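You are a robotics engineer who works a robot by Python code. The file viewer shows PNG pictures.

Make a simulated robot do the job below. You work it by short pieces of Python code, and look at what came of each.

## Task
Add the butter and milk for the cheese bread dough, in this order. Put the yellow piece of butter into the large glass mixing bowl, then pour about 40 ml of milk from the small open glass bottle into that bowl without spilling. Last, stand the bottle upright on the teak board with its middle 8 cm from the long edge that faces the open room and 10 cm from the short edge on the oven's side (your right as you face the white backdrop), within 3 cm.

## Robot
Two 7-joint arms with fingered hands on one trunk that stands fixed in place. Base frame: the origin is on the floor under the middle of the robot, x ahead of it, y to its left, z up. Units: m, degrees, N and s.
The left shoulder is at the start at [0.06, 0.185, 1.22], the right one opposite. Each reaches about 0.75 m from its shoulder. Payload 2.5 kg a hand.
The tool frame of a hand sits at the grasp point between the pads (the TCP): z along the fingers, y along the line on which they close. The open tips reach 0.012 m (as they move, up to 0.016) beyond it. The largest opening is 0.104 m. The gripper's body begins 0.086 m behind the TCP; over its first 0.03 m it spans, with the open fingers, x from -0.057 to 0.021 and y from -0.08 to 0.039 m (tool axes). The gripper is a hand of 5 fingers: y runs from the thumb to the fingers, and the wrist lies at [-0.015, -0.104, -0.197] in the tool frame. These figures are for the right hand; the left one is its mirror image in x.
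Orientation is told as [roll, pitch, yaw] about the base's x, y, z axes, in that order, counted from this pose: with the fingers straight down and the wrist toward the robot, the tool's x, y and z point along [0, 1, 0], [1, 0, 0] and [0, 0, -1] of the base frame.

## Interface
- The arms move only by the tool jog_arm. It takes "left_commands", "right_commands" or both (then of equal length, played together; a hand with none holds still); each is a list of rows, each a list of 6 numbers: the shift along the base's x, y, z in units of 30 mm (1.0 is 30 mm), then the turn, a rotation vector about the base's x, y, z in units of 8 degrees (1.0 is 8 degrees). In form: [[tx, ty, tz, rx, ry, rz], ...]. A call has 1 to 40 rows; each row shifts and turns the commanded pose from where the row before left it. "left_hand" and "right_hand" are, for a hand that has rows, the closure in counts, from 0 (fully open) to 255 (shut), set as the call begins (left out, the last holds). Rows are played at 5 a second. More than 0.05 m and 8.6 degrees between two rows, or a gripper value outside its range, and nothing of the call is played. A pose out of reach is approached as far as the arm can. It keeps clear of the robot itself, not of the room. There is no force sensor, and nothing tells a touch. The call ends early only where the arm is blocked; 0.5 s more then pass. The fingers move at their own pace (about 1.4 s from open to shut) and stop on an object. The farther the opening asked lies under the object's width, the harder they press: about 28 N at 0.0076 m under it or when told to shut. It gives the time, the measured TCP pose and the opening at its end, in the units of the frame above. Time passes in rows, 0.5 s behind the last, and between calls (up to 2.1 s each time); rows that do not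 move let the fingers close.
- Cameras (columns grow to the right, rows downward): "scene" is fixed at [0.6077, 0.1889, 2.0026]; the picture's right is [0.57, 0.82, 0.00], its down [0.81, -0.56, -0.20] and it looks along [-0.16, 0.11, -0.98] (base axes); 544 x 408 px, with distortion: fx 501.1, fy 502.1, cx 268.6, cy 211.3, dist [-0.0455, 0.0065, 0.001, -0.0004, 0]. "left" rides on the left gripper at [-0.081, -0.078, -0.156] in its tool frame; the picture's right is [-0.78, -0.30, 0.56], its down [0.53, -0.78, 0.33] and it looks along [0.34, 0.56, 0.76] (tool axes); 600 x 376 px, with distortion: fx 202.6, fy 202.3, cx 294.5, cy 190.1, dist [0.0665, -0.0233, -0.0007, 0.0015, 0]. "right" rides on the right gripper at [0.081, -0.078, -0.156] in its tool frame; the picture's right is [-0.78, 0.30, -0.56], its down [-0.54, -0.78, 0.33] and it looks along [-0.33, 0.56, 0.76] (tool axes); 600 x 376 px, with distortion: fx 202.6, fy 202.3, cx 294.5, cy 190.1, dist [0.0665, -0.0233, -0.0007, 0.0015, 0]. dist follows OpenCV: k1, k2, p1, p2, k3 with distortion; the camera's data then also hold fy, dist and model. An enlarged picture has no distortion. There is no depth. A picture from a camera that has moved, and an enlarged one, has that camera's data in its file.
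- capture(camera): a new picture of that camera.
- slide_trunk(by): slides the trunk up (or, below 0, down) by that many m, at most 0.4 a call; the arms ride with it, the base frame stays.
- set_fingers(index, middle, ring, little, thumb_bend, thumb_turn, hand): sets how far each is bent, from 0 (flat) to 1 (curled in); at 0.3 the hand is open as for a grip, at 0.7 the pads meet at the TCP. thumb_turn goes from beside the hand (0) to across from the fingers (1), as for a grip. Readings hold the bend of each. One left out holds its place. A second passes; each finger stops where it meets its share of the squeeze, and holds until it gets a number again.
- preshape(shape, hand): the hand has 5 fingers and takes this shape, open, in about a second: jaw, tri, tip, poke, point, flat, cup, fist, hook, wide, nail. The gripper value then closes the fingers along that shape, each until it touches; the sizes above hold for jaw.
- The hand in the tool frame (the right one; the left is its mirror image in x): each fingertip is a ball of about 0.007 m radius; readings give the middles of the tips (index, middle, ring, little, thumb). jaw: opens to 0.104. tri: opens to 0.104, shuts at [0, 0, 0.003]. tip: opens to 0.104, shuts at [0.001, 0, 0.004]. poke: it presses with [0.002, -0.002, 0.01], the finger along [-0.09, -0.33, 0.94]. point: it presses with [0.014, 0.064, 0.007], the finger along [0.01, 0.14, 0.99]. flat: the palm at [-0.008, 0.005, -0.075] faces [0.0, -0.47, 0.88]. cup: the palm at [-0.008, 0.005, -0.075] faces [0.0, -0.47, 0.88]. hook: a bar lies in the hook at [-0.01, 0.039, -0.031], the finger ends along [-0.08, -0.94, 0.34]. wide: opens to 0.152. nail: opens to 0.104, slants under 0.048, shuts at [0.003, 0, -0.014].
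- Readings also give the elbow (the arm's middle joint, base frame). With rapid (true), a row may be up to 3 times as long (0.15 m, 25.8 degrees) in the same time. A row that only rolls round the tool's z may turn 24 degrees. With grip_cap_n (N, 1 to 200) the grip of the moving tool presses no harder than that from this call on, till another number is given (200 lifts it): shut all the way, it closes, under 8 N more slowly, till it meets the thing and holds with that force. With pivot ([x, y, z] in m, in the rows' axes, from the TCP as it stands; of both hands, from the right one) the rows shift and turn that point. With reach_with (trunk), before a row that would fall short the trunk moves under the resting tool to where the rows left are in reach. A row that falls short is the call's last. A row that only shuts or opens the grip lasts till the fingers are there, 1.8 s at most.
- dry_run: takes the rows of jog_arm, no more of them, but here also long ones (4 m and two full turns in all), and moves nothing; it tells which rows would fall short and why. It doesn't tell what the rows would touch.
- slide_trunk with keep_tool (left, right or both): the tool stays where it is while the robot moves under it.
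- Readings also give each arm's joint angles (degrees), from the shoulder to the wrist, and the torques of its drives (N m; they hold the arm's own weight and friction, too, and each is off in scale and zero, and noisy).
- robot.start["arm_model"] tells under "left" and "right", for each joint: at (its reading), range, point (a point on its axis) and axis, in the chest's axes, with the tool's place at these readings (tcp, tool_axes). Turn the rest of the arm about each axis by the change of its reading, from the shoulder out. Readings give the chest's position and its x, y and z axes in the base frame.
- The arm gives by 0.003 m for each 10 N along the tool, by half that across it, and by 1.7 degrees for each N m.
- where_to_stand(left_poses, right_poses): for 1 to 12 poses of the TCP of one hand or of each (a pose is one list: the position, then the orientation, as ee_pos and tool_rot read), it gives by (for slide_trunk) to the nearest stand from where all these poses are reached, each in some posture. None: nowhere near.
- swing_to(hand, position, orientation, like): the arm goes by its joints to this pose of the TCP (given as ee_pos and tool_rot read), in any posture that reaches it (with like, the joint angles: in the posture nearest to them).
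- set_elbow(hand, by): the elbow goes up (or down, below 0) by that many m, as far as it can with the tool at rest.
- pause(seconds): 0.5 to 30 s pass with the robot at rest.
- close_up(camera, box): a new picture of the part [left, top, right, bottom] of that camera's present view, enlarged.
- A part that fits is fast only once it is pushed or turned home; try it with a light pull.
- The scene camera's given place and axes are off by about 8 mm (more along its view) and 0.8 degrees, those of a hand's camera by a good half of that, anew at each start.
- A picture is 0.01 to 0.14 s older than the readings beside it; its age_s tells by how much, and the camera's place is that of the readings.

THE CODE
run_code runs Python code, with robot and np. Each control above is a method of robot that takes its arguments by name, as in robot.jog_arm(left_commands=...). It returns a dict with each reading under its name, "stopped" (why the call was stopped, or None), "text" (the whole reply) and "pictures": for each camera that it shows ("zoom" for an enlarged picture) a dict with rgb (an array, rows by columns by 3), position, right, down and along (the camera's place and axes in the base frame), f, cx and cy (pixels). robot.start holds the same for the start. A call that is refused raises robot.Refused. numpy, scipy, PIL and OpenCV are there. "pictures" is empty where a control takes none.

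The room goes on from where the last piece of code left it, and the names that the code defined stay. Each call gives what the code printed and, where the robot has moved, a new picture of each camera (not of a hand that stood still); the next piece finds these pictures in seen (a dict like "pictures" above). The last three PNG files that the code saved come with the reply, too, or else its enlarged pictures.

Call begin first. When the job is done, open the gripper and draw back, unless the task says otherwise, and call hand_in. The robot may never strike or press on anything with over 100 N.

Request:
begin()

```text
The code runs in /workdir/runs/start0.
time_s: 0.0
left_ee_pos: [0.2542, 0.3608, 1.2961]
left_tool_rot: [0.0, 0.1, 0.0]
left_grip_width: 0.1037
left_shape: jaw
left_bend: [0.3, 0.3, 0.3, 0.3, 0.3, 0.97]
left_fingertips: [[-0.0061, 0.058, 0.0037], [0.0109, 0.0594, 0.0036], [0.027, 0.0602, -0.0005], [0.0432, 0.0572, -0.0186], [0.0005, -0.0592, 0.002]]
left_joint angles: [51.7, 120.1, -1.5, 107.2, 122.2, -94.5, 14.1]
left_joint torques: [0.66, 4.38, 3.62, -2.27, -0.17, 0.76, -0.02]
left_elbow: [-0.035, 0.4189, 1.3189]
right_ee_pos: [0.3177, 0.0649, 1.3034]
right_tool_rot: [-0.1, 0.1, 0.0]
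right_grip_width: 0.1035
right_shape: jaw
right_bend: [0.3, 0.3, 0.3, 0.3, 0.3, 0.97]
right_fingertips: [[0.0064, 0.0583, 0.0024], [-0.0112, 0.0589, 0.0039], [-0.0278, 0.0584, -0.0003], [-0.043, 0.0567, -0.0193], [0.0008, -0.0597, 0.0015]]
right_joint angles: [146.8, 8.1, -84.2, 91.7, -70.0, 97.5, -94.1]
right_joint torques: [5.36, 2.12, 2.62, -3.69, -0.8, -0.09, 0.0]
right_elbow: [0.2056, -0.2026, 1.447]
trunk travel left (down, up): [-0.775, 0.075]
chest position: [0.0021, 0.0025, 1.2199]
chest axes: [[1.0, 0.0004, -0.0017], [-0.0004, 1.0, -0.0021], [0.0017, 0.0021, 1.0]]
at 0 s; pictures: scene, right, left
```

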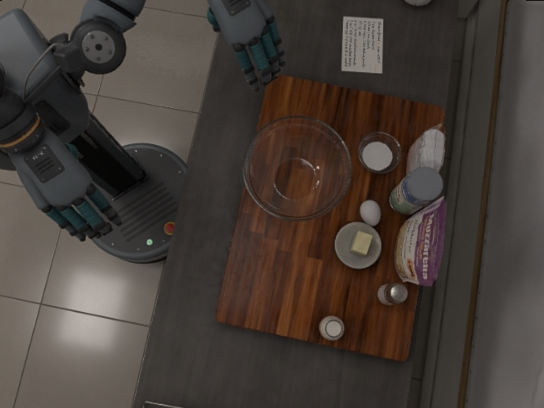

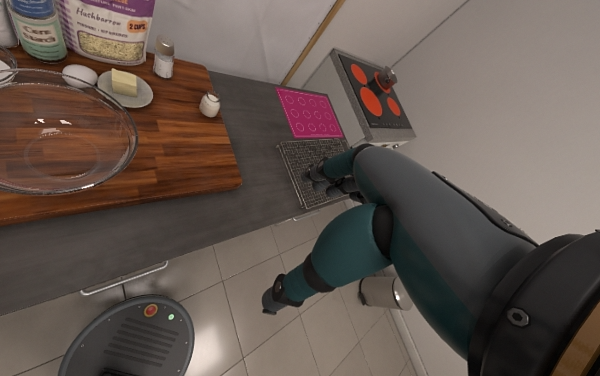

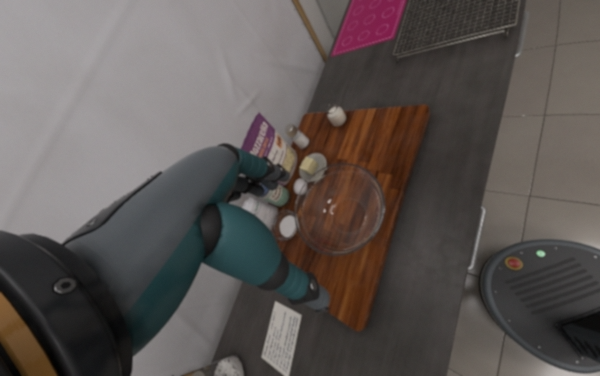

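```python
from PIL import Image
import cv2, json
S=robot.start
print({k:v for k,v in S.items() if k not in ('pictures','text')})
for c,p in S['pictures'].items():
    print(c,{k:v for k,v in p.items() if k!='rgb'})
def save(p,name,scale=1):
    im=Image.fromarray(p['rgb'])
    if scale!=1: im=im.resize((int(im.width*scale),int(im.height*scale)),Image.LANCZOS)
    im.save(name)
z1=robot.close_up(camera='scene',box=[200,40,480,380])['pictures']['zoom']
print({k:v for k,v in z1.items() if k!='rgb'}, z1['rgb'].shape)
z2=robot.close_up(camera='right',box=[0,0,260,200])['pictures']['zoom']
z3=robot.close_up(camera='scene',box=[330,5,400,85])['pictures']['zoom']
```

```text
{'stopped': None, 'time_s': 0.0, 'left_ee_pos': [0.2542, 0.3608, 1.2961], 'left_tool_rot': [0.0, 0.1, 0.0], 'left_grip_width': 0.1037, 'left_shape': 'jaw', 'left_bend': [0.3, 0.3, 0.3, 0.3, 0.3, 0.97], 'left_fingertips': [[-0.0061, 0.058, 0.0037], [0.0109, 0.0594, 0.0036], [0.027, 0.0602, -0.0005], [0.0432, 0.0572, -0.0186], [0.0005, -0.0592, 0.002]], 'left_joint angles': [51.7, 120.1, -1.5, 107.2, 122.2, -94.5, 14.1], 'left_joint torques': [0.66, 4.38, 3.62, -2.27, -0.17, 0.76, -0.02], 'left_elbow': [-0.035, 0.4189, 1.3189], 'right_ee_pos': [0.3177, 0.0649, 1.3034], 'right_tool_rot': [-0.1, 0.1, 0.0], 'right_grip_width': 0.1035, 'right_shape': 'jaw', 'right_bend': [0.3, 0.3, 0.3, 0.3, 0.3, 0.97], 'right_fingertips': [[0.0064, 0.0583, 0.0024], [-0.0112, 0.0589, 0.0039], [-0.0278, 0.0584, -0.0003], [-0.043, 0.0567, -0.0193], [0.0008, -0.0597, 0.0015]], 'right_joint angles': [146.8, 8.1, -84.2, 91.7, -70.0, 97.5, -94.1], 'right_joint torques': [5.36, 2.12, 2.62, -3.69, -0.8, -0.09, 0.0], 'right_elbow': [0.2056, -0.2026, 1.447], 'trunk travel left (down, up)': [-0.775, 0.075], 'chest position': [0.0021, 0.0025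, 1.2199], 'chest axes': [[1.0, 0.0004, -0.0017], [-0.0004, 1.0, -0.0021], [0.0017, 0.0021, 1.0]], 'arm_model': {'left': {'at': [51.71, 120.1, -1.46, 107.22, 122.19, -94.49, 14.13], 'range': [[-66.0, 170.0], [-23.0, 147.0], [-147.0, 147.0], [2.0, 144.0], [-164.0, 164.0], [-115.0, 115.0], [-172.0, 172.0]], 'point': [[0.058, 0.1223, 0.0003], [0.058, 0.1825, 0.0004], [0.026, 0.2525, 0.0257], [-0.0358, 0.4161, 0.1001], [0.0195, 0.4127, 0.1633], [0.145, 0.3702, 0.2751], [0.1782, 0.3703, 0.2313]], 'axis': [[0.0, -1.0, -0.0021], [0.6183, -0.0016, 0.786], [0.3941, -0.8645, -0.3118], [0.664, 0.5025, -0.5537], [-0.7236, 0.2452, -0.6452], [-0.1943, -0.9693, -0.1504], [-0.6036, -0.0027, 0.7973]], 'slides': [False, False, False, False, False, False, False], 'tcp': [0.2499, 0.3558, 0.0781], 'tool_axes': [[-0.0002, 1.0, 0.0032], [1.0, 0.0002, 0.0023], [0.0023, 0.0032, -1.0]]}, 'right': {'at': [146.85, 8.13, -84.25, 91.7, -69.96, 97.52, -94.07], 'range': [[-66.0, 170.0], [-23.0, 147.0], [-147.0, 147.0], [2.0, 144.0], [-164.0, 164.0], [-115.0, 115.0], [-172.0, 172.0]], 'point': [[0.058, -0.1273, -0.0002], [0.058, -0.1875, -0.0003], [0.1017, -0.1991, 0.0669], [0.2036, -0.2065, 0.2271], [0.2125, -0.1281, 0.256], [0.2085, 0.0433, 0.282], [0.2417, 0.0434, 0.2382]], 'axis': [[0.0, -1.0, -0.0021], [0.8381, 0.0011, -0.5455], [0.54, -0.1431, 0.8294], [-0.8416, -0.1003, 0.5306], [-0.0233, 0.9884, 0.15], [-0.7953, 0.0726, -0.6019], [0.6037, 0.0027, -0.7972]], 'slides': [False, False, False, False, False, False, False], 'tcp': [0.3134, 0.0589, 0.0851], 'tool_axes': [[-0.0004, 1.0, 0.0031], [1.0, 0.0004, 0.0023], [0.0023, 0.0031, -1.0]]}}}
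scene {'position': array([0.6077, 0.1889, 2.0026]), 'right': array([0.5693, 0.8221, 0.    ]), 'down': array([ 0.8055, -0.5578, -0.2001]), 'along': array([-0.1645,  0.1139, -0.9798]), 'f': 501.1, 'cx': 268.6, 'cy': 211.3, 'fy': 502.1, 'dist': array([-0.0455,  0.0065,  0.001 , -0.0004,  0.    ]), 'model': 'radial', 'age_s': 0.058}
right {'position': array([0.2405, 0.1457, 1.4602]), 'right': array([ 0.2974, -0.7748,  0.558 ]), 'down': array([-0.776 , -0.5365, -0.3315]), 'along': array([ 0.5563, -0.3344, -0.7608]), 'f': 202.6, 'cx': 294.5, 'cy': 190.1, 'fy': 202.3, 'dist': array([ 0.0665, -0.0233, -0.0007,  0.0015,  0.    ]), 'model': 'radial', 'age_s': 0.024}
left {'position': array([0.1767, 0.2796, 1.4526]), 'right': array([-0.2969, -0.7758, -0.5567]), 'down': array([-0.7765,  0.5355, -0.3321]), 'along': array([ 0.5558,  0.3336, -0.7614]), 'f': 202.6, 'cx': 294.5, 'cy': 190.1, 'fy': 202.3, 'dist': array([ 0.0665, -0.0233, -0.0007,  0.0015,  0.    ]), 'model': 'radial', 'age_s': 0.022}
{'position': array([0.6077, 0.1889, 2.0026]), 'right': array([0.5693, 0.8221, 0.    ]), 'down': array([ 0.8055, -0.5578, -0.2001]), 'along': array([-0.1645,  0.1139, -0.9798]), 'f': 596.7, 'cx': 202.9, 'cy': 206.6, 'age_s': 0.058} (410, 544, 3)
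at 0 s; pictures: 002_zoom.png, 003_zoom.png, 004_zoom.png
```

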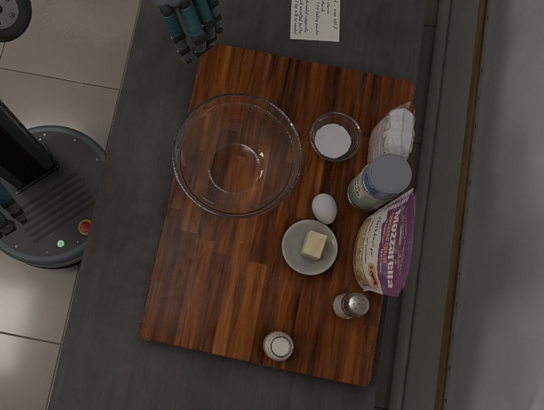

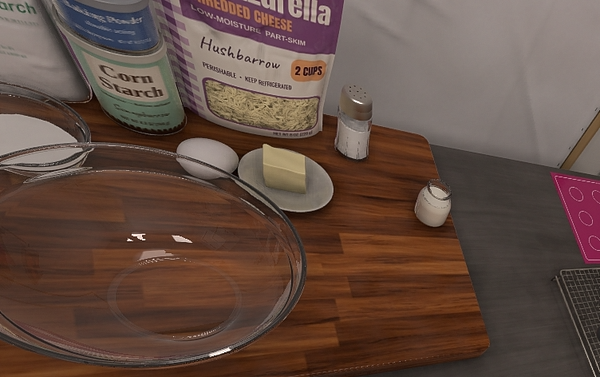

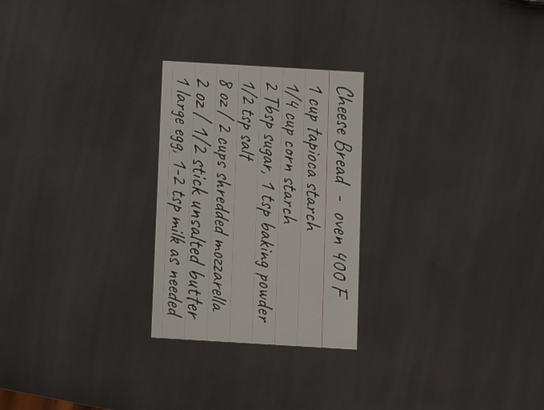

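```python
from scipy.spatial.transform import Rotation as Rot
def ray(p,u,v):
    K=np.array([[p['f'],0,p['cx']],[0,p.get('fy',p['f']),p['cy']],[0,0,1.]])
    d=p.get('dist',None)
    if d is not None:
        xy=cv2.undistortPointsIter(np.array([[[u,v]]],float),K,np.array(d,float),None,None,(3,50,1e-9))[0,0]
    else: xy=np.array([(u-p['cx'])/p['f'],(v-p['cy'])/p['f']])
    r=xy[0]*np.array(p['right'])+xy[1]*np.array(p['down'])+np.array(p['along'])
    return np.array(p['position']),r/np.linalg.norm(r)
def onz(p,u,v,z):
    o,r=ray(p,u,v); return o+r*(z-o[2])/r[2]
def proj(p,X):
    X=np.atleast_2d(X)-np.array(p['position'])
    c=np.stack([X@p['right'],X@p['down'],X@p['along']],1)
    K=np.array([[p['f'],0,p['cx']],[0,p.get('fy',p['f']),p['cy']],[0,0,1.]])
    d=p.get('dist',None)
    if d is None: d=np.zeros(5)
    return cv2.projectPoints(c,np.zeros(3),np.zeros(3),K,np.array(d,float))[0][:,0]
def tri(obs):
    A=np.zeros((3,3));b=np.zeros(3);R=[]
    for p,u,v in obs:
        o,r=ray(p,u,v);M=np.eye(3)-np.outer(r,r);A+=M;b+=M@o;R.append((o,M))
    X=np.linalg.solve(A,b)
    return X,[round(float(np.linalg.norm(M@(X-o))),4) for o,M in R]
np.set_printoptions(precision=4,suppress=True)
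def zoom(cam,box): return robot.close_up(camera=cam,box=box)['pictures']['zoom']
def montage(ps,name,cols=2,scale=1):
    ims=[Image.fromarray(p['rgb']) if isinstance(p,dict) else p for p in ps]
    w=max(i.width for i in ims);h=max(i.height for i in ims)
    rows=(len(ims)+cols-1)//cols
    M=Image.new('RGB',(w*cols,h*rows))
    for k,i in enumerate(ims): M.paste(i,((k%cols)*w,(k//cols)*h))
    if scale!=1: M=M.resize((int(M.width*scale),int(M.height*scale)),Image.LANCZOS)
    M.save(name)
zs_b=zoom('scene',[292,298,372,358]); zr_b=zoom('right',[180,85,240,125]); zl_b=zoom('left',[300,95,370,140])
```

```text
at 0 s; pictures: 005_zoom.png, 006_zoom.png, 007_zoom.png
```

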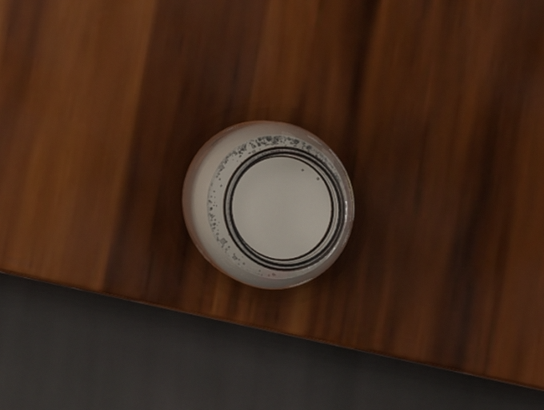

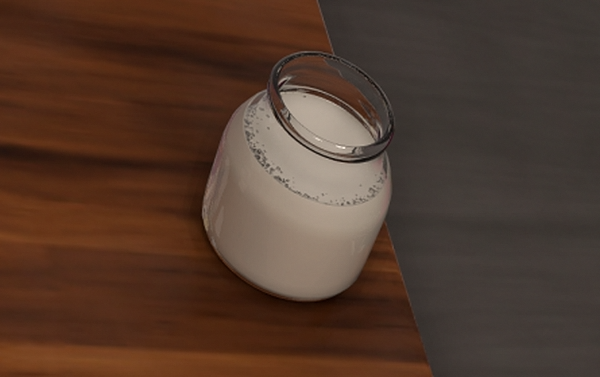

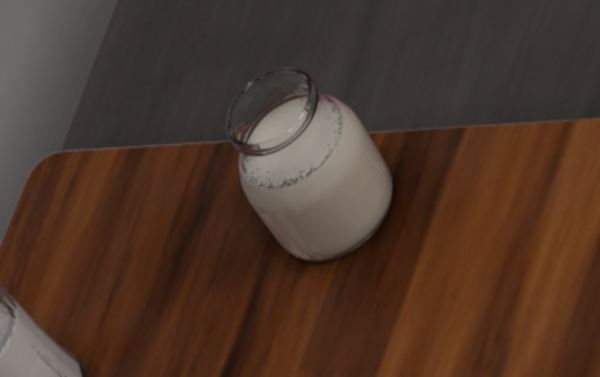

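```python
zs_u=zoom('scene',[320,210,400,270]); zr_u=zoom('right',[85,55,165,115]); zl_u=zoom('left',[280,145,350,190])
```

```text
at 0 s; pictures: 008_zoom.png, 009_zoom.png, 010_zoom.png
```

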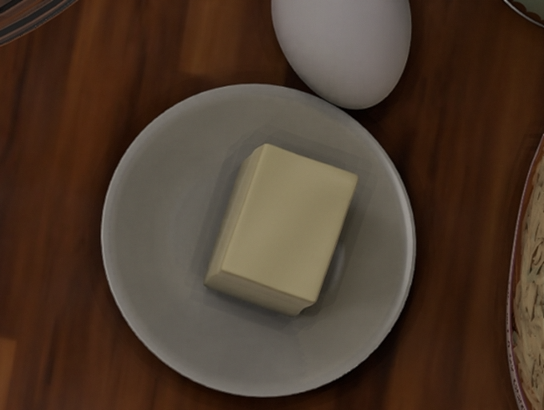

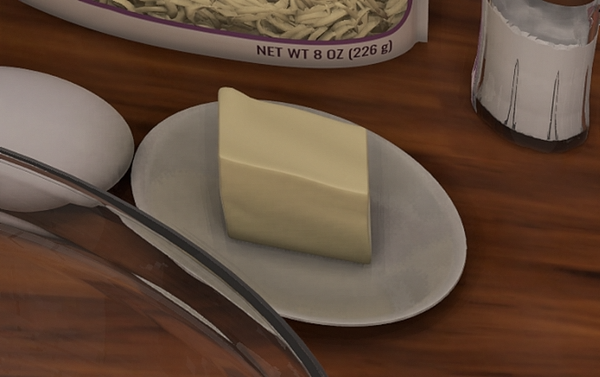

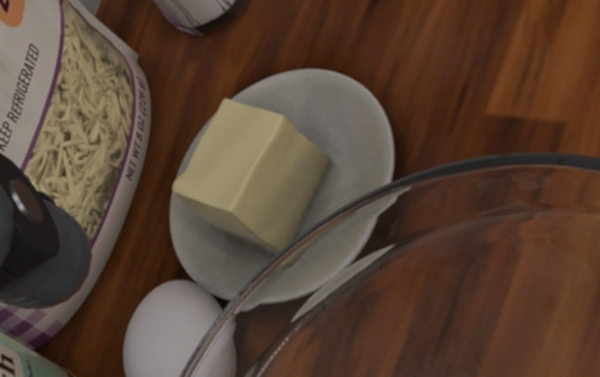

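```python
print('mouth',tri([(zs_b,283,209),(zr_b,331,106),(zl_b,272,110)]))
print('mouth r+l',tri([(zr_b,331,106),(zl_b,272,110)]))
print('mouth s+r',tri([(zs_b,283,209),(zr_b,331,106)]))
for n,a,b,c in [('A',(266,144),(219,157),(230,211)),('B',(358,175),(221,88),(174,187)),('C',(316,303),(367,127),(225,99)),('D',(220,270),(368,195),(286,117))]:
    print(n,tri([(zs_u,*a),(zr_u,*b),(zl_u,*c)]),tri([(zr_u,*b),(zl_u,*c)]))
P0=S['pictures']
save(P0['scene'],'s.png',2); save(P0['right'],'r.png',2); save(P0['left'],'l.png',2)
```

```text
mouth (array([0.7056, 0.2722, 0.9761]), [0.0071, 0.0024, 0.0059])
mouth r+l (array([0.6877, 0.2666, 0.9928]), [0.0007, 0.0007])
mouth s+r (array([0.7076, 0.2759, 0.9706]), [0.0039, 0.0039])
A (array([0.5764, 0.4388, 0.9539]), [0.0057, 0.0025, 0.0058]) (array([0.5609, 0.4266, 0.9746]), [0.001, 0.001])
B (array([0.6007, 0.4555, 0.9564]), [0.0061, 0.0027, 0.0063]) (array([0.5824, 0.4413, 0.9791]), [0.001, 0.001])
C (array([0.6253, 0.4215, 0.9538]), [0.0059, 0.0019, 0.0055]) (array([0.6101, 0.411 , 0.9717]), [0.0005, 0.0005])
D (array([0.6   , 0.4032, 0.9527]), [0.006, 0.002, 0.0058]) (array([0.5847, 0.3929, 0.9718]), [0.0005, 0.0005])
at 0 s; pictures: s.png, r.png, l.png
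```

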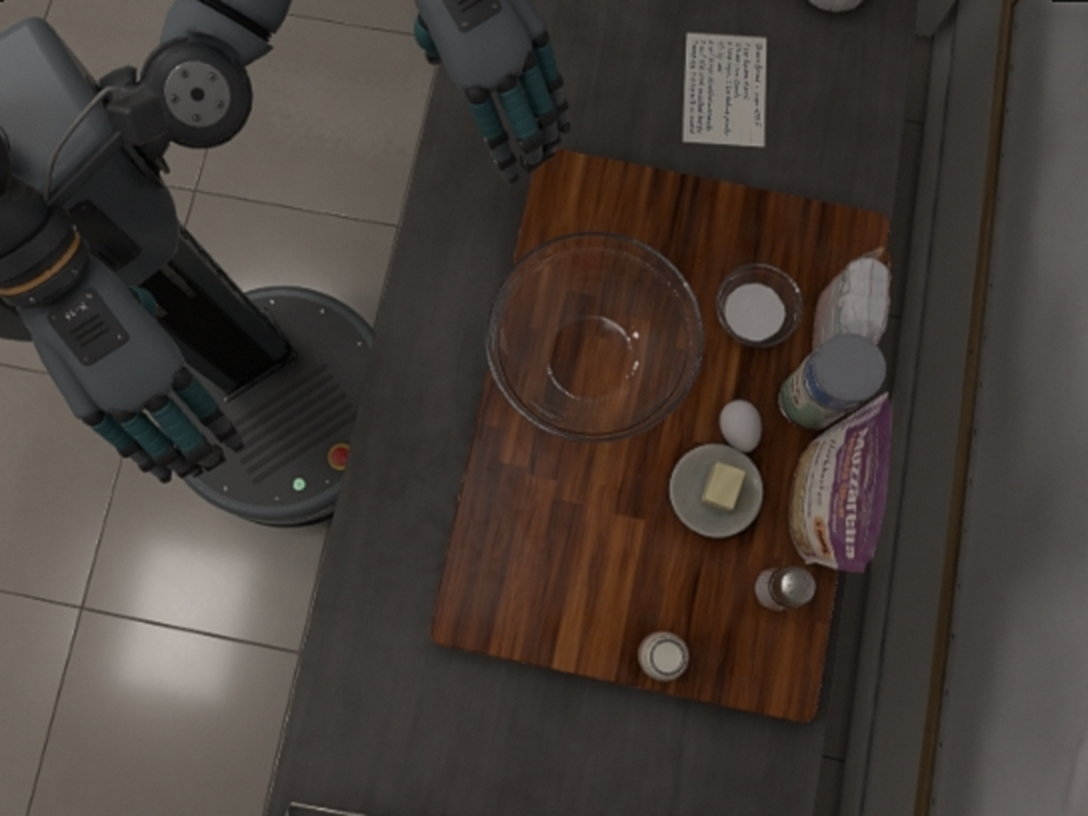

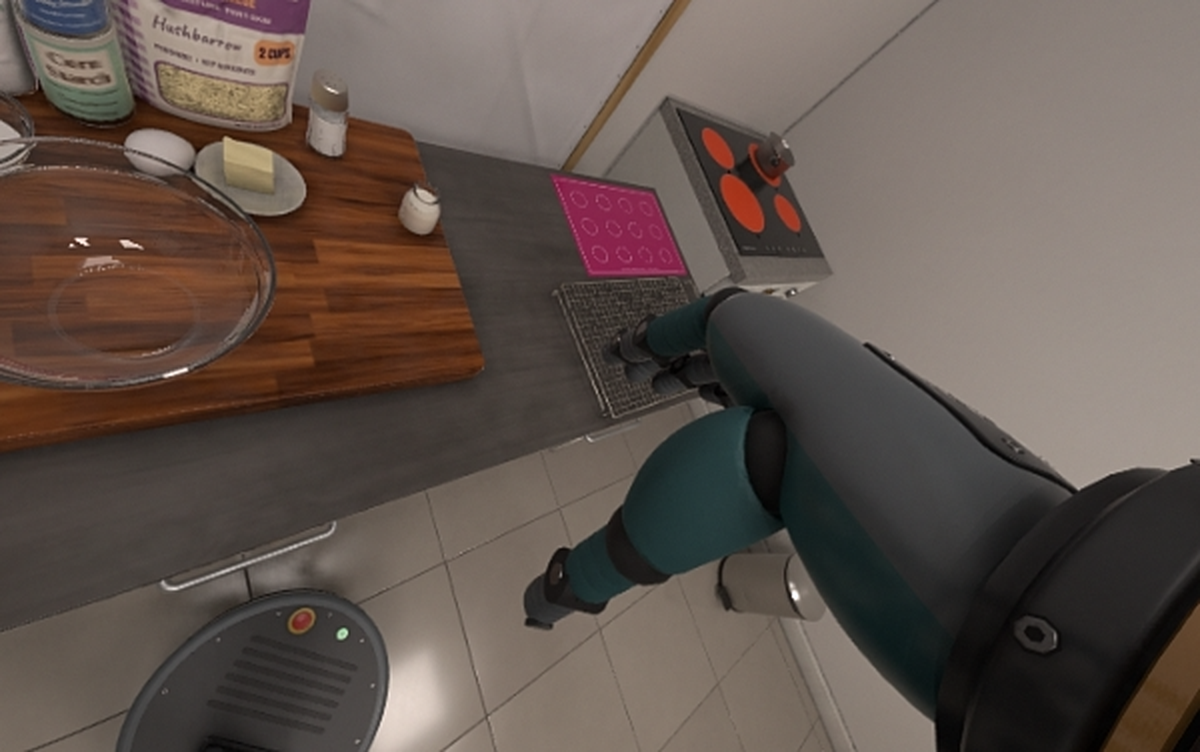

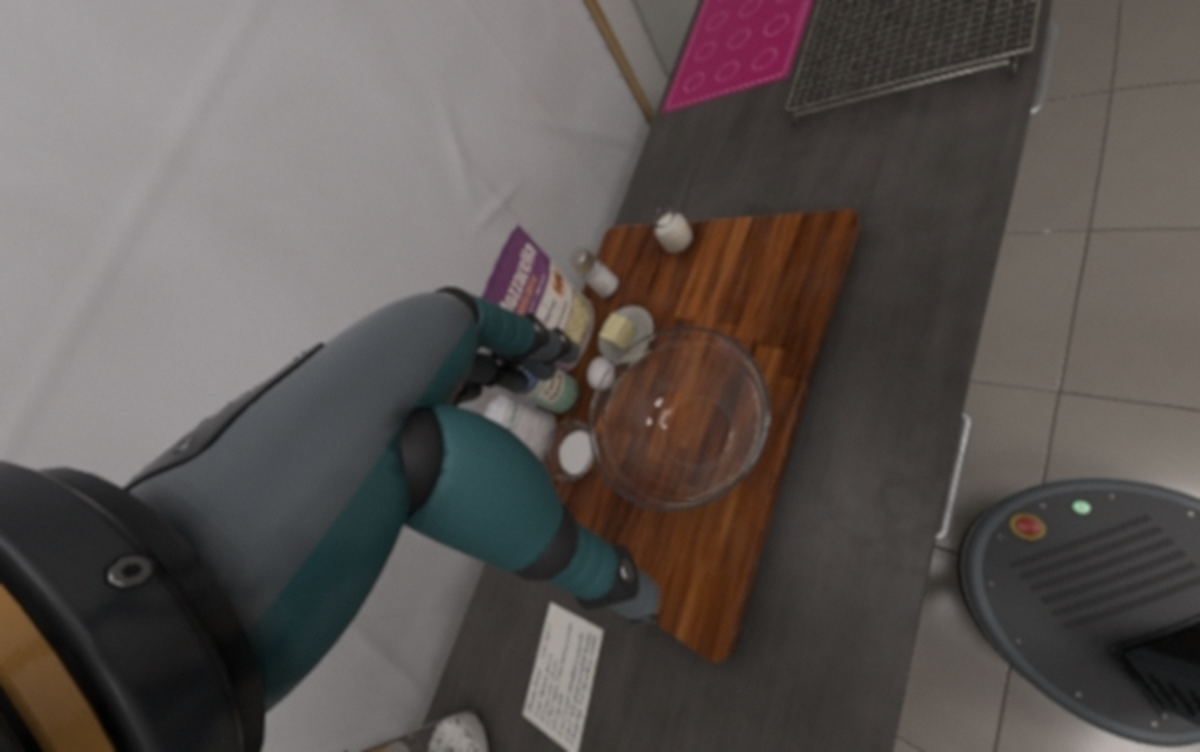

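```python
s0,r0,l0=P0['scene'],P0['right'],P0['left']
print('near-right',tri([(s0,431/2,642/2),(r0,486/2,367/2),(l0,859/2,209/2)]))
print('far-right',tri([(s0,816/2,724/2),(r0,409/2,129/2),(l0,608/2,226/2)]))
print('near-left',tri([(s0,543/2,147/2),(l0,727/2,662/2)]))
for n,u,v in [('NR',431,642),('FR',816,724),('NL',543,147),('FL',893,214),('counter edge1',433,90),('counter edge2',267,812),('plate',716,490),('egg',740,425),('salt',778,588),('bottle base',660,655),('bowl base',592,357)]:
    print(n,onz(s0,u/2,v/2,0.915))
for z in (1.0,1.02,1.04):
    pts=np.array([onz(s0,u/2,v/2,z) for u,v in [(486,337),(704,337),(596,233),(596,440)]])
    print(z,pts.mean(0),np.linalg.norm(pts[0]-pts[1]),np.linalg.norm(pts[2]-pts[3]))
print(S['text'][:200])
```

```text
near-right (array([0.5526, 0.0758, 0.9124]), [0.0118, 0.0044, 0.0075])
far-right (array([0.8564, 0.3661, 0.9124]), [0.007, 0.0034, 0.0086])
near-left (array([0.1403, 0.5126, 0.8649]), [0.0114, 0.0114])
NR [0.556  0.0874 0.915 ]
FR [0.857  0.3727 0.915 ]
NL [0.157  0.5094 0.915 ]
FL [0.4575 0.798  0.915 ]
counter edge1 [0.021  0.4437 0.915 ]
counter edge2 [ 0.6033 -0.1481  0.915 ]
plate [0.5982 0.4335 0.915 ]
egg [0.5554 0.4988 0.915 ]
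salt [0.7214 0.4252 0.915 ]
bottle base [0.7056 0.2795 0.915 ]
bowl base [0.3984 0.4087 0.915 ]
1.0 [0.3981 0.4079 1.    ] 0.22689915179707143 0.22366184599169397
1.02 [0.4023 0.4035 1.02  ] 0.22237293691981086 0.21920020932718778
1.04 [0.4064 0.3992 1.04  ] 0.2178467220425503 0.21473857266268162
time_s: 0.0
left_ee_pos: [0.2542, 0.3608, 1.2961]
left_tool_rot: [0.0, 0.1, 0.0]
left_grip_width: 0.1037
left_shape: jaw
left_bend: [0.3, 0.3, 0.3, 0.3, 0.3, 0.97]
left_fingertips: [[-0.0061, 0.058, 0
at 0 s; pictures: none, as the robot has not moved
```

```python
import time
R0=np.array([[0,1,0],[1,0,0],[0,0,-1.]]).T
def rpy2R(r): return Rot.from_euler('xyz',r,degrees=True).as_matrix()@R0
def R2rpy(R): return Rot.from_matrix(R@R0.T).as_euler('xyz',degrees=True)
ST={'last':S}
def upd(r):
    ST['last']={**ST['last'],**{k:v for k,v in r.items()}}
    return r
def pose(h,r=None):
    r=r or ST['last']; return np.array(r[h+'_ee_pos']),rpy2R(r[h+'_tool_rot'])
def rv(axis,deg): 
    a=np.array(axis,float); return Rot.from_rotvec(a/np.linalg.norm(a)*np.radians(deg)).as_matrix()
def mkrows(p0,Ra,p1,Rb,step=0.03,rstep=6,n=None,smooth=False):
    d=np.array(p1)-p0; w=np.degrees(Rot.from_matrix(Rb@Ra.T).as_rotvec())
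    k=1.5 if smooth else 1
    if n is None: n=max(1,int(np.ceil(k*max(np.linalg.norm(d)/step,np.linalg.norm(w)/rstep))))
    t=np.linspace(0,1,n+1)
    if smooth: t=3*t**2-2*t**3
    return [list(np.r_[d*f/0.03,w*f/8]) for f in np.diff(t)]
def show(r,h):
    print('t',r.get('time_s'),'stopped',r.get('stopped'),h,r.get(h+'_ee_pos'),r.get(h+'_tool_rot'),'w',r.get(h+'_grip_width'),'q',r.get(h+'_joint angles'),'elb',r.get(h+'_elbow'),'chest',r.get('chest position'))
def play(h,rows,grip=None,quiet=False,**kw):
    for i in range(0,len(rows),40):
        a={h+'_commands':[[float(x) for x in r] for r in rows[i:i+40]]}
        if grip is not None: a[h+'_hand']=grip
        r=upd(robot.jog_arm(**a,**kw))
        if r['stopped']: print(r['text'][-600:]); break
    if not quiet: show(r,h)
    return r
def goto(h,p,R=None,step=0.03,rstep=6,grip=None,smooth=False,n=None,**kw):
    p0,Ra=pose(h)
    if R is None: R=Ra
    return play(h,mkrows(p0,Ra,p,R,step,rstep,n=n,smooth=smooth),grip,**kw)
def dry(h,wps):
    p0,Ra=pose(h); rows=[]
    for p,R in wps:
        rows+=mkrows(p0,Ra,p,R,n=1); p0,Ra=np.array(p),R
    r=robot.dry_run(**{h+'_commands':[[float(x) for x in r] for r in rows]})
    return r['text']
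AM=S['arm_model']
def fk(h,q,chest=None,full=False):
    m=AM[h]; R=np.eye(3); t=np.zeros(3); pts=[]
    for i in range(7):
        a=np.array(m['axis'][i]);a=a/np.linalg.norm(a);p=np.array(m['point'][i])
        pts.append(R@p+t)
        Ri=Rot.from_rotvec(a*np.radians(q[i]-m['at'][i])).as_matrix()
        t=R@(p-Ri@p)+t; R=R@Ri
    C=np.array(S['chest axes']).T
    c=np.array(ST['last']['chest position'] if chest is None else chest)
    P=C@(R@np.array(m['tcp'])+t)+c; RR=C@R@np.array(m['tool_axes']).T
    if full: return P,RR,np.array(pts)@C.T+c
    return P,RR
for h in ('left','right'):
    print(fk(h,S[h+'_joint angles'],full=True),pose(h))
print(robot.where_to_stand(left_poses=[[0.6,0.43,0.945,0,0,45]])['text'])
print(robot.where_to_stand(right_poses=[[0.70,0.275,0.95,90,0,100]])['text'])
```

```text
(array([0.252 , 0.3587, 1.2967]), array([[-0.0005,  1.    , -0.0002],
       [ 1.    ,  0.0005,  0.0008],
       [ 0.0008, -0.0002, -1.    ]]), array([[ 0.0601,  0.1248,  1.2198],
       [ 0.06  ,  0.185 ,  1.2198],
       [ 0.028 ,  0.2551,  1.245 ],
       [-0.0337,  0.4188,  1.3192],
       [ 0.0218,  0.4156,  1.3823],
       [ 0.1476,  0.3735,  1.4939],
       [ 0.1807,  0.3735,  1.45  ]])) (array([0.2542, 0.3608, 1.2961]), array([[ 0.    ,  1.    , -0.0017],
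       [ 1.    ,  0.    ,  0.    ],
       [ 0.    , -0.0017, -1.    ]]))
(array([0.3156, 0.062 , 1.3042]), array([[-0.0023,  1.    ,  0.0006],
       [ 1.    ,  0.0023,  0.001 ],
       [ 0.001 ,  0.0006, -1.    ]]), array([[ 0.0602, -0.1248,  1.2199],
       [ 0.0602, -0.185 ,  1.2199],
       [ 0.1041, -0.1964,  1.287 ],
       [ 0.2064, -0.2033,  1.447 ],
       [ 0.2152, -0.1248,  1.4757],
       [ 0.211 ,  0.0466,  1.5013],
       [ 0.2442,  0.0467,  1.4575]])) (array([0.3177, 0.0649, 1.3034]), array([[-0.    ,  1.    , -0.0017],
       [ 1.    ,  0.    , -0.0017],
       [-0.0017, -0.0017, -1.    ]]))
by: -0.1
by: None
at 0 s; pictures: scene
```

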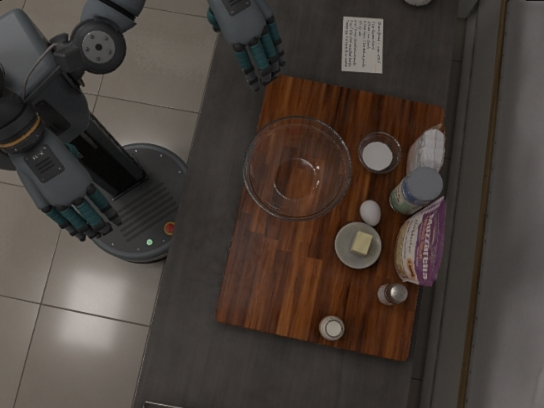

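```python
VIEWS=[]
def tiles(cam,zf=3,region=None):
    r=robot.capture(camera=cam); p=r['pictures'][cam]
    H,W=p['rgb'].shape[:2]
    if region is None:
        a=np.array([0.556,0.087]);e1=np.array([-0.687,0.727]);e2=np.array([0.727,0.687])
        region=np.array([[*(a+e1*i+e2*j),0.915] for i in np.linspace(0,0.58,12) for j in np.linspace(0,0.41,9)])
    c=(region-p['position']); dep=c@p['along']; ok=dep/np.linalg.norm(c,axis=1)>0.45
    uv=proj(p,region[ok]); w,h=W/zf,H/zf; out=[]
    for i in range(zf):
        for j in range(zf):
            b=[i*w,j*h,(i+1)*w,(j+1)*h]
            if ((uv[:,0]>b[0])&(uv[:,0]<b[2])&(uv[:,1]>b[1])&(uv[:,1]<b[3])).sum()>=2:
                out.append(zoom(cam,[int(round(x)) for x in b]))
    v={'cam':cam,'full':p,'tiles':out}
    if cam!='scene': v['pose']=pose(cam)
    VIEWS.append(v); return v
def ortho(v,z=0.915,res=0.0007,fix=None):
    a=np.array([0.556,0.087]);e1=np.array([-0.687,0.727]);e2=np.array([0.727,0.687])
    I=np.arange(0.62,-0.04,-res);J=np.arange(0.45,-0.04,-res)
    ii,jj=np.meshgrid(I,J)
    X=np.stack([a[0]+e1[0]*ii+e2[0]*jj,a[1]+e1[1]*ii+e2[1]*jj,np.full_like(ii,z)],-1)
    out=np.zeros(ii.shape+(3,),np.uint8)
    for t in v['tiles']:
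        if fix: t=fix(t,v)
        d=X-t['position'];zz=d@t['along'];zz=np.where(zz>0.01,zz,1e-6)
        u=(t['f']*(d@t['right'])/zz+t['cx']).astype(np.float32);w=(t['f']*(d@t['down'])/zz+t['cy']).astype(np.float32)
        H,W=t['rgb'].shape[:2];m=(u>=0)&(u<=W-1)&(w>=0)&(w<=H-1)
        im=cv2.remap(t['rgb'],np.where(m,u,0),np.where(m,w,0),cv2.INTER_LINEAR);out[m]=im[m]
    return out,X
t0=time.time()
for c in ('scene','right','left'):
    v=tiles(c,4 if c=='scene' else 3); print(c,len(v['tiles']),time.time()-t0,{k:x for k,x in v['tiles'][0].items() if k!='rgb'})
montage([Image.fromarray(ortho(v)[0]) for v in VIEWS],'o.png',2,0.7)
```

```text
scene 11 8.708283185958862 {'position': array([0.6077, 0.1889, 2.0026]), 'right': array([0.5693, 0.8221, 0.    ]), 'down': array([ 0.8055, -0.5578, -0.2001]), 'along': array([-0.1645,  0.1139, -0.9798]), 'f': 1971.6, 'cx': 529.0, 'cy': 840.0, 'age_s': 0.058}
right 4 13.258119106292725 {'position': array([0.2405, 0.1457, 1.4602]), 'right': array([ 0.2974, -0.7748,  0.558 ]), 'down': array([-0.776 , -0.5365, -0.3315]), 'along': array([ 0.5563, -0.3344, -0.7608]), 'f': 571.7, 'cx': 856.3, 'cy': 551.7, 'age_s': 0.024}
left 4 17.232932090759277 {'position': array([0.1767, 0.2796, 1.4526]), 'right': array([-0.2969, -0.7758, -0.5567]), 'down': array([-0.7765,  0.5355, -0.3321]), 'along': array([ 0.5558,  0.3336, -0.7614]), 'f': 620.3, 'cx': 284.4, 'cy': 565.7, 'age_s': 0.022}
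at 0 s; pictures: o.png
```

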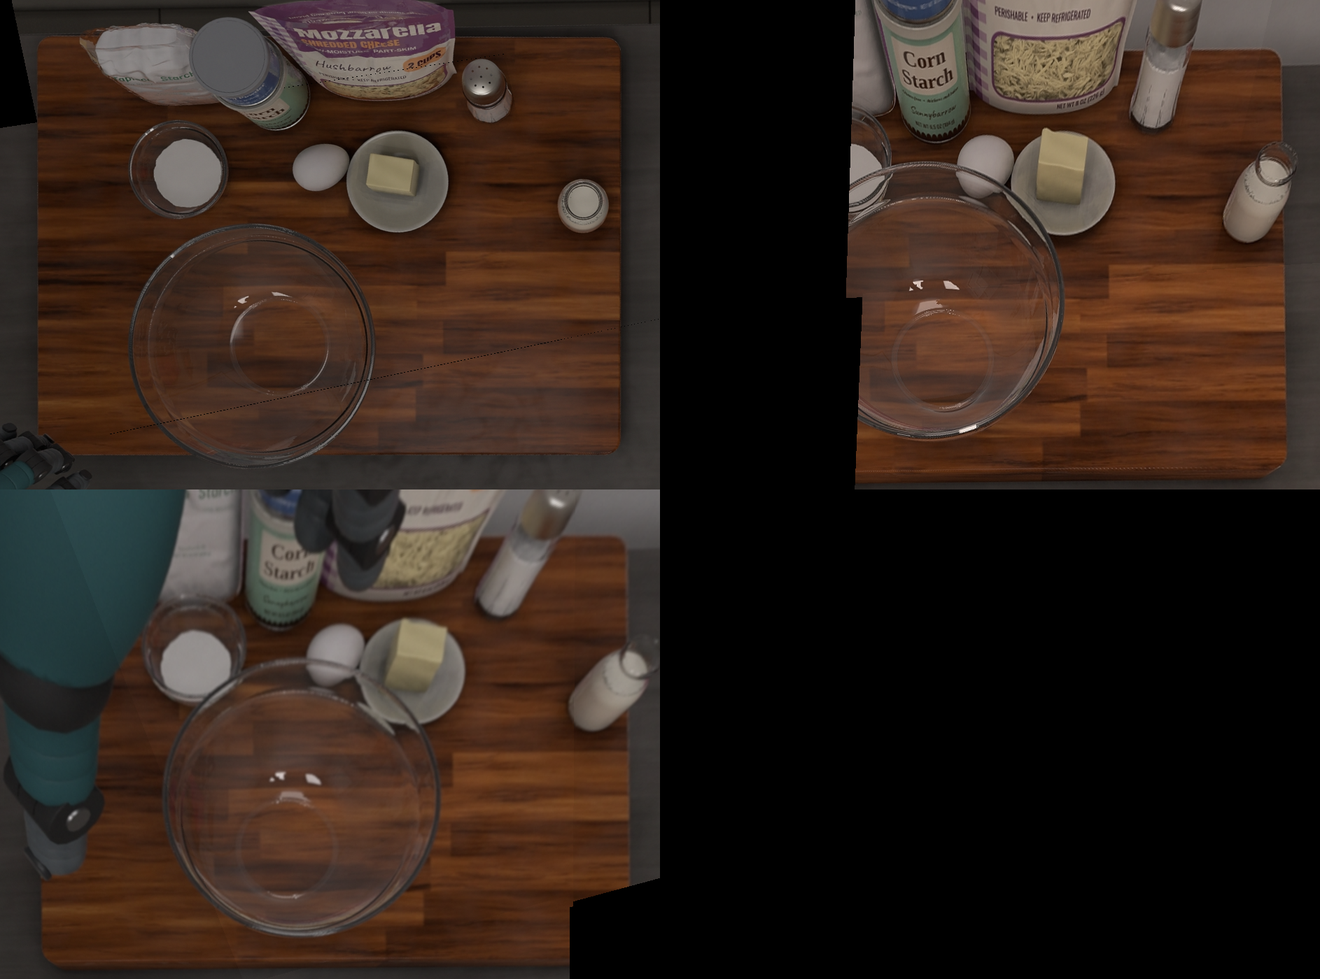

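```python
RP=[([0.42,0.0,1.22],rpy2R([0,0,40])),([0.50,-0.02,1.12],rpy2R([0,-20,70])),([0.42,-0.12,1.15],rpy2R([0,-30,55]))]
LP=[([0.42,0.42,1.19],rpy2R([0,0,0])),([0.50,0.32,1.15],rpy2R([0,0,-45])),([0.36,0.48,1.19],rpy2R([0,0,35])),([0.46,0.30,1.16],rpy2R([20,-15,-20]))]
print(dry('right',RP)); print(dry('left',LP))
```

```text
right hand would fall short: row 2, 3 (row 2: joint 7 at its end (1 is at the shoulder); short by 0.054 m and 16.0 degrees; another posture of the arm reaches the last pose; with reach_with the robot looks for a place from which the rows are in reach)
right fingertips at the last pose, as now bent (base frame): [[0.443, -0.076, 1.177], [0.458, -0.085, 1.177], [0.471, -0.096, 1.18], [0.477, -0.114, 1.196], [0.39, -0.163, 1.119]]
every row is in reach
left fingertips at the last pose, as now bent (base frame): [[0.511, 0.275, 1.171], [0.516, 0.291, 1.176], [0.52, 0.305, 1.185], [0.514, 0.315, 1.207], [0.406, 0.319, 1.143]]
at 0 s; pictures: scene
```

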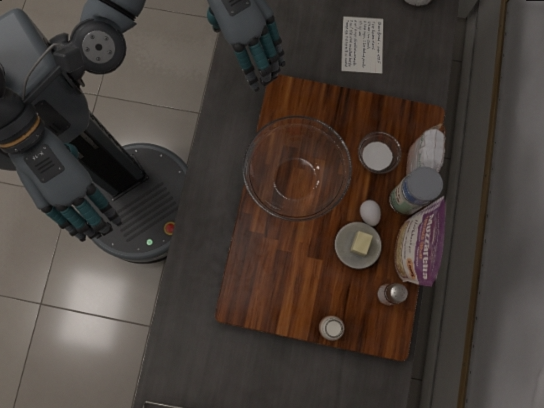

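```python
goto('right',*RP[0]); tiles('right')
for p,R in LP:
    r=goto('left',p,R); tiles('left')
montage([v['full'] for v in VIEWS[3:]],'o.png',2)
```

```text
t 2.6 stopped None right [0.4173, -0.003, 1.2214] [0.3, -0.1, 40.1] w 0.1035 q [119.5, 33.0, -83.0, 102.6, -81.0, 74.9, -144.9] elb [0.2654, -0.3182, 1.3394] chest [0.0035, 0.0014, 1.2203]
t 5.1 stopped None left [0.4188, 0.423, 1.1891] [0.0, 0.1, 0.0] w 0.1037 q [8.7, 109.1, 8.0, 92.6, 107.0, -68.4, 5.5] elb [0.0666, 0.4396, 1.3135] chest [0.0035, 0.0022, 1.2197]
t 7.2 stopped None left [0.5016, 0.3162, 1.1503] [-0.1, 0.1, -45.1] w 0.1037 q [-40.7, 124.4, 39.2, 71.5, 141.9, -64.5, -46.3] elb [0.1788, 0.4024, 1.333] chest [0.0049, 0.0008, 1.2191]
t 10.4 stopped None left [0.3603, 0.4821, 1.1893] [0.1, -0.4, 35.1] w 0.1037 q [31.3, 119.0, -18.4, 102.9, 94.3, -69.6, 40.2] elb [0.0106, 0.4251, 1.3381] chest [0.0021, 0.002, 1.2213]
t 12.9 stopped None left [0.4583, 0.2968, 1.1642] [19.8, -14.6, -19.9] w 0.1037 q [1.1, 114.4, 10.1, 124.5, 74.0, -43.8, 31.2] elb [0.0806, 0.4287, 1.3345] chest [0.0033, 0.0019, 1.2208]
at 13 s; pictures: scene, right, left, o.png
```

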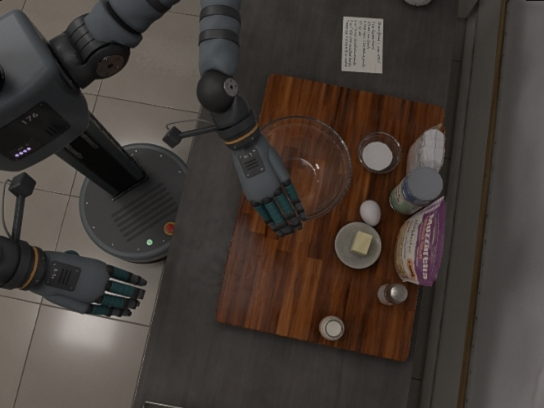

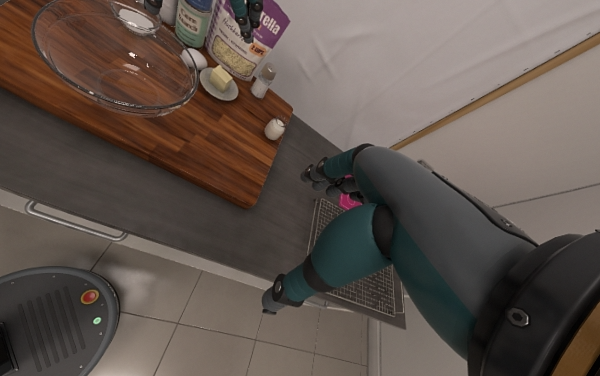

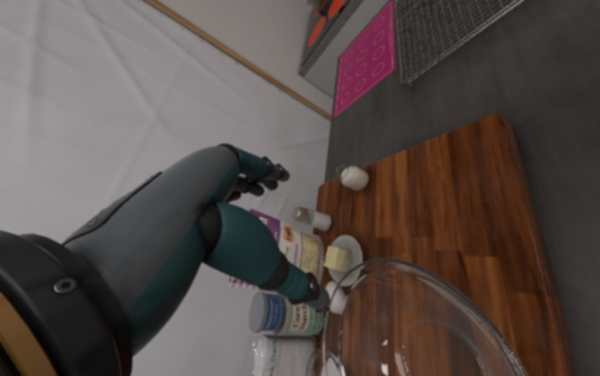

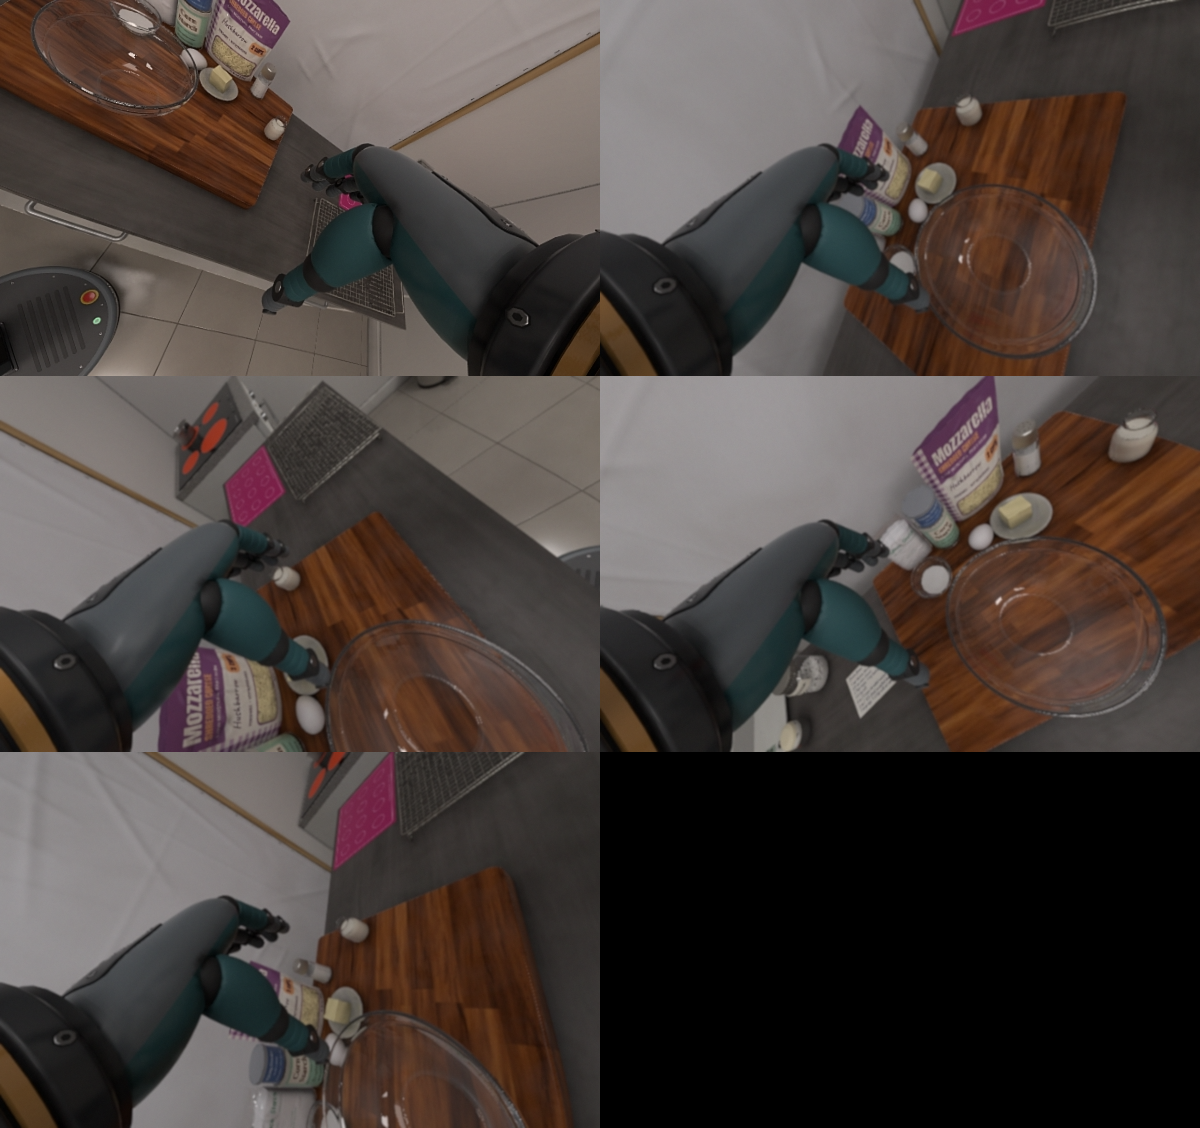

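```python
from scipy.optimize import least_squares
clahe=cv2.createCLAHE(3.0,(8,8))
def feats(v,fix=None,z=0.915):
    im,X=ortho(v,z=z,fix=fix); g=clahe.apply(im[...,0])
    hsv=cv2.cvtColor(im,cv2.COLOR_RGB2HSV); m=((hsv[...,1]>110)&(hsv[...,0]<20)&(hsv[...,2]>15)).astype(np.uint8)
    m=cv2.erode(cv2.morphologyEx(m,cv2.MORPH_CLOSE,np.ones((3,3))),np.ones((9,9)))
    g=cv2.GaussianBlur(g,(0,0),1.5)
    k,d=cv2.SIFT_create(contrastThreshold=0.01,edgeThreshold=25).detectAndCompute(g,m)
    return np.array([x.pt for x in k]),d,X,im
F=[feats(v) for v in VIEWS]
def lookX(X,pt):
    return np.stack([cv2.remap(X[...,i].astype(np.float32),pt[:,:1].astype(np.float32),pt[:,1:].astype(np.float32),cv2.INTER_LINEAR)[:,0] for i in range(3)],1).astype(float)
def match(i,j):
    ms=cv2.BFMatcher().knnMatch(F[i][1],F[j][1],k=2)
    g=[(a.queryIdx,a.trainIdx) for a,b in ms if a.distance<0.85*b.distance and np.linalg.norm(F[i][0][a.queryIdx]-F[j][0][a.trainIdx])<60]
    if len(g)<10: return None
    g=np.array(g);A=F[i][0][g[:,0]];B=F[j][0][g[:,1]]
    H,inl=cv2.findHomography(A,B,cv2.RANSAC,1.5);inl=inl[:,0]>0
    return lookX(F[i][2],A[inl]),lookX(F[j][2],B[inl])
MT={}
for i in range(len(VIEWS)):
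    for j in range(i+1,len(VIEWS)):
        m=match(i,j)
        if m is not None and len(m[0])>=15: MT[i,j]=m
print({k:len(m[0]) for k,m in MT.items()})
def camR(p): return np.array([p['right'],p['down'],p['along']]).T
CI={'scene':0,'right':1,'left':2}
def corr(p,c6):
    R=camR(p); return p['position']+R@c6[:3],R@Rot.from_rotvec(c6[3:]).as_matrix()
def solveBA():
    nv=len(VIEWS)
    def res(x):
        cam=x[:18].reshape(3,6);z=x[18];pv=x[19:].reshape(nv,6);out=[]
        def hit(i,X):
            p=VIEWS[i]['full'];R=camR(p);o,R2=corr(p,cam[CI[VIEWS[i]['cam']]]+pv[i])
            d=(X-p['position'])@np.linalg.inv(R).T@R2.T
            return o+d*((z-o[2])/d[:,2:3])
        for (i,j),(A,B) in MT.items():
            e=(hit(i,A)-hit(j,B))[:,:2]/0.0006*np.sqrt(min(1,30/len(A)))
            out.append(e.ravel())
        sg=np.array([[.006,.006,.009]+[np.radians(.6)]*3,[.003,.003,.005]+[np.radians(.35)]*3,[.003,.003,.005]+[np.radians(.35)]*3])
        out.append((cam/sg).ravel())
        for i in range(nv):
            s=np.array([.001]*3+[np.radians(.12)]*3) if VIEWS[i]['cam']!='scene' else np.full(6,1e-5)
            out.append(pv[i]/s)
        return np.concatenate(out)
    x0=np.zeros(19+6*nv);x0[18]=0.915
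    s=least_squares(res,x0,x_scale=0.001)
    cov=np.linalg.inv(s.jac.T@s.jac);sd=np.sqrt(np.diag(cov))
    print('rms',np.sqrt(np.mean(s.fun**2)),'z',s.x[18],sd[18])
    print(s.x[:18].reshape(3,6));print(sd[:18].reshape(3,6));print(s.x[19:].reshape(nv,6))
    return s.x[:18].reshape(3,6),s.x[18],s.x[19:].reshape(nv,6)
CAL,ZB,PV=solveBA()
```

```text
{(0, 1): 267, (0, 2): 140, (0, 3): 275, (0, 4): 257, (0, 5): 233, (0, 6): 279, (0, 7): 154, (1, 2): 194, (1, 3): 408, (1, 4): 305, (1, 5): 299, (1, 6): 179, (1, 7): 320, (2, 3): 177, (2, 4): 205, (2, 5): 174, (2, 6): 136, (2, 7): 182, (3, 4): 230, (3, 5): 264, (3, 6): 148, (3, 7): 283, (4, 5): 289, (4, 6): 320, (4, 7): 257, (5, 6): 177, (5, 7): 272, (6, 7): 141}
rms 0.24402011999710413 z 0.9088563278100542 0.0023854011525856287
[[-0.0021 -0.0013 -0.0092 -0.0061 -0.0092 -0.0072]
 [-0.0018  0.002   0.0059  0.0055  0.0009  0.0048]
 [-0.0002  0.0013  0.0045 -0.0002  0.0031  0.0004]]
[[0.0028 0.002  0.0034 0.0017 0.0024 0.0028]
 [0.0014 0.0013 0.002  0.0021 0.0019 0.0025]
 [0.0014 0.001  0.0016 0.002  0.0014 0.0022]]
[[-0.     -0.     -0.     -0.     -0.     -0.    ]
 [-0.0007  0.0007  0.0006 -0.0007  0.0009  0.0007]
 [-0.0008 -0.0003  0.0021 -0.0013  0.0006 -0.0018]
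 [ 0.0005 -0.0005 -0.0004  0.0013 -0.0008 -0.0001]
 [ 0.0001  0.0003 -0.0014  0.0017  0.0009  0.0004]
 [ 0.0006 -0.0004 -0.0005  0.0006  0.0015  0.0003]
 [ 0.0014  0.0004 -0.0002 -0.0001 -0.0004  0.0007]
 [-0.0013  0.0001  0.0002 -0.001  -0.0022  0.0004]]
at 13 s; pictures: none, as the robot has not moved
```

```python
def fx(p,cam,extra=None):
    c=CAL[CI[cam]]+(0 if extra is None else extra)
    o,R=corr(p,c); q=dict(p); q['position']=o;q['right'],q['down'],q['along']=R.T; return q
def zc(cam,X,half,extra=None):
    """calibrated zoom centred on world point X, half = half-width in metres"""
    p=fx(robot.capture(camera=cam)['pictures'][cam],cam); H,W=p['rgb'].shape[:2]
    X=np.array(X,float)
    u,v=proj(p,X)[0]; d=(X-p['position'])@p['along']; w=max(p['f']*half/d,12); h=w*H/W
    u=min(max(u,w),W-w); v=min(max(v,h),H-h)
    return fx(zoom(cam,[int(max(0,u-w)),int(max(0,v-h)),int(min(W,u+w)),int(min(H,v+h))]),cam,extra)
def mark(p,pts,col=(0,255,0),im=None,r=2,line=False):
    im=(p['rgb'].copy() if im is None else im); im=np.ascontiguousarray(im)
    uv=proj(p,np.array(pts,float))
    if line: cv2.polylines(im,[np.round(uv*8).astype(np.int32)],False,col,1,cv2.LINE_AA,3)
    else:
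        for u,v in uv:
            if abs(u)<1e4 and abs(v)<1e4: cv2.circle(im,(int(u*8),int(v*8)),int(r*8),col,1,cv2.LINE_AA,3)
    return im
def tips(h):
    P,R=pose(h); return np.array(ST['last'][h+'_fingertips'])@R.T+P
a=fx(zs_b,'scene'),fx(zr_b,'right',PV[1]),fx(zl_b,'left',PV[2])
print('mouth',tri([(a[0],283,209),(a[1],331,106),(a[2],272,110)]))
b=fx(zs_u,'scene'),fx(zr_u,'right',PV[1]),fx(zl_u,'left',PV[2])
BUT={}
for n,A,B,C in [('A',(266,144),(219,157),(230,211)),('B',(358,175),(221,88),(174,187)),('C',(316,303),(367,127),(225,99)),('D',(220,270),(368,195),(286,117))]:
    BUT[n],e=tri([(b[0],*A),(b[1],*B),(b[2],*C)]);print(n,BUT[n],e)
print('butter bottom D',tri([(b[0],205,285),(b[1],371,264),(b[2],330,161)]))
print('butter bottom A',tri([(b[1],227,236),(b[2],278,253)]))
ims=[]
for cam,h in [('scene','left'),('scene','right'),('left','left'),('right','right')]:
    T=tips(h); z=zc(cam,T[:4].mean(0)*.5+T[4]*.5,0.12); 
    im=z['rgb']
    for t in T: im=mark(z,[t],im=im,r=z['f']*0.007/((t-z['position'])@z['along']))
    ims.append(Image.fromarray(im))
montage(ims,'o.png',2)
```

```text
mouth (array([0.7066, 0.269 , 0.9725]), [0.0001, 0.0003, 0.0003])
A [0.5739 0.4332 0.956 ] [0.0, 0.0001, 0.0001]
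B [0.5982 0.45   0.958 ] [0.0007, 0.0001, 0.0008]
C [0.6233 0.4167 0.9545] [0.0001, 0.0008, 0.0007]
D [0.598  0.3984 0.9536] [0.0001, 0.0006, 0.0005]
butter bottom D (array([0.5991, 0.3992, 0.914 ]), [0.0003, 0.0007, 0.0005])
butter bottom A (array([0.5745, 0.4346, 0.9145]), [0.0008, 0.0008])
at 13 s; pictures: o.png
```

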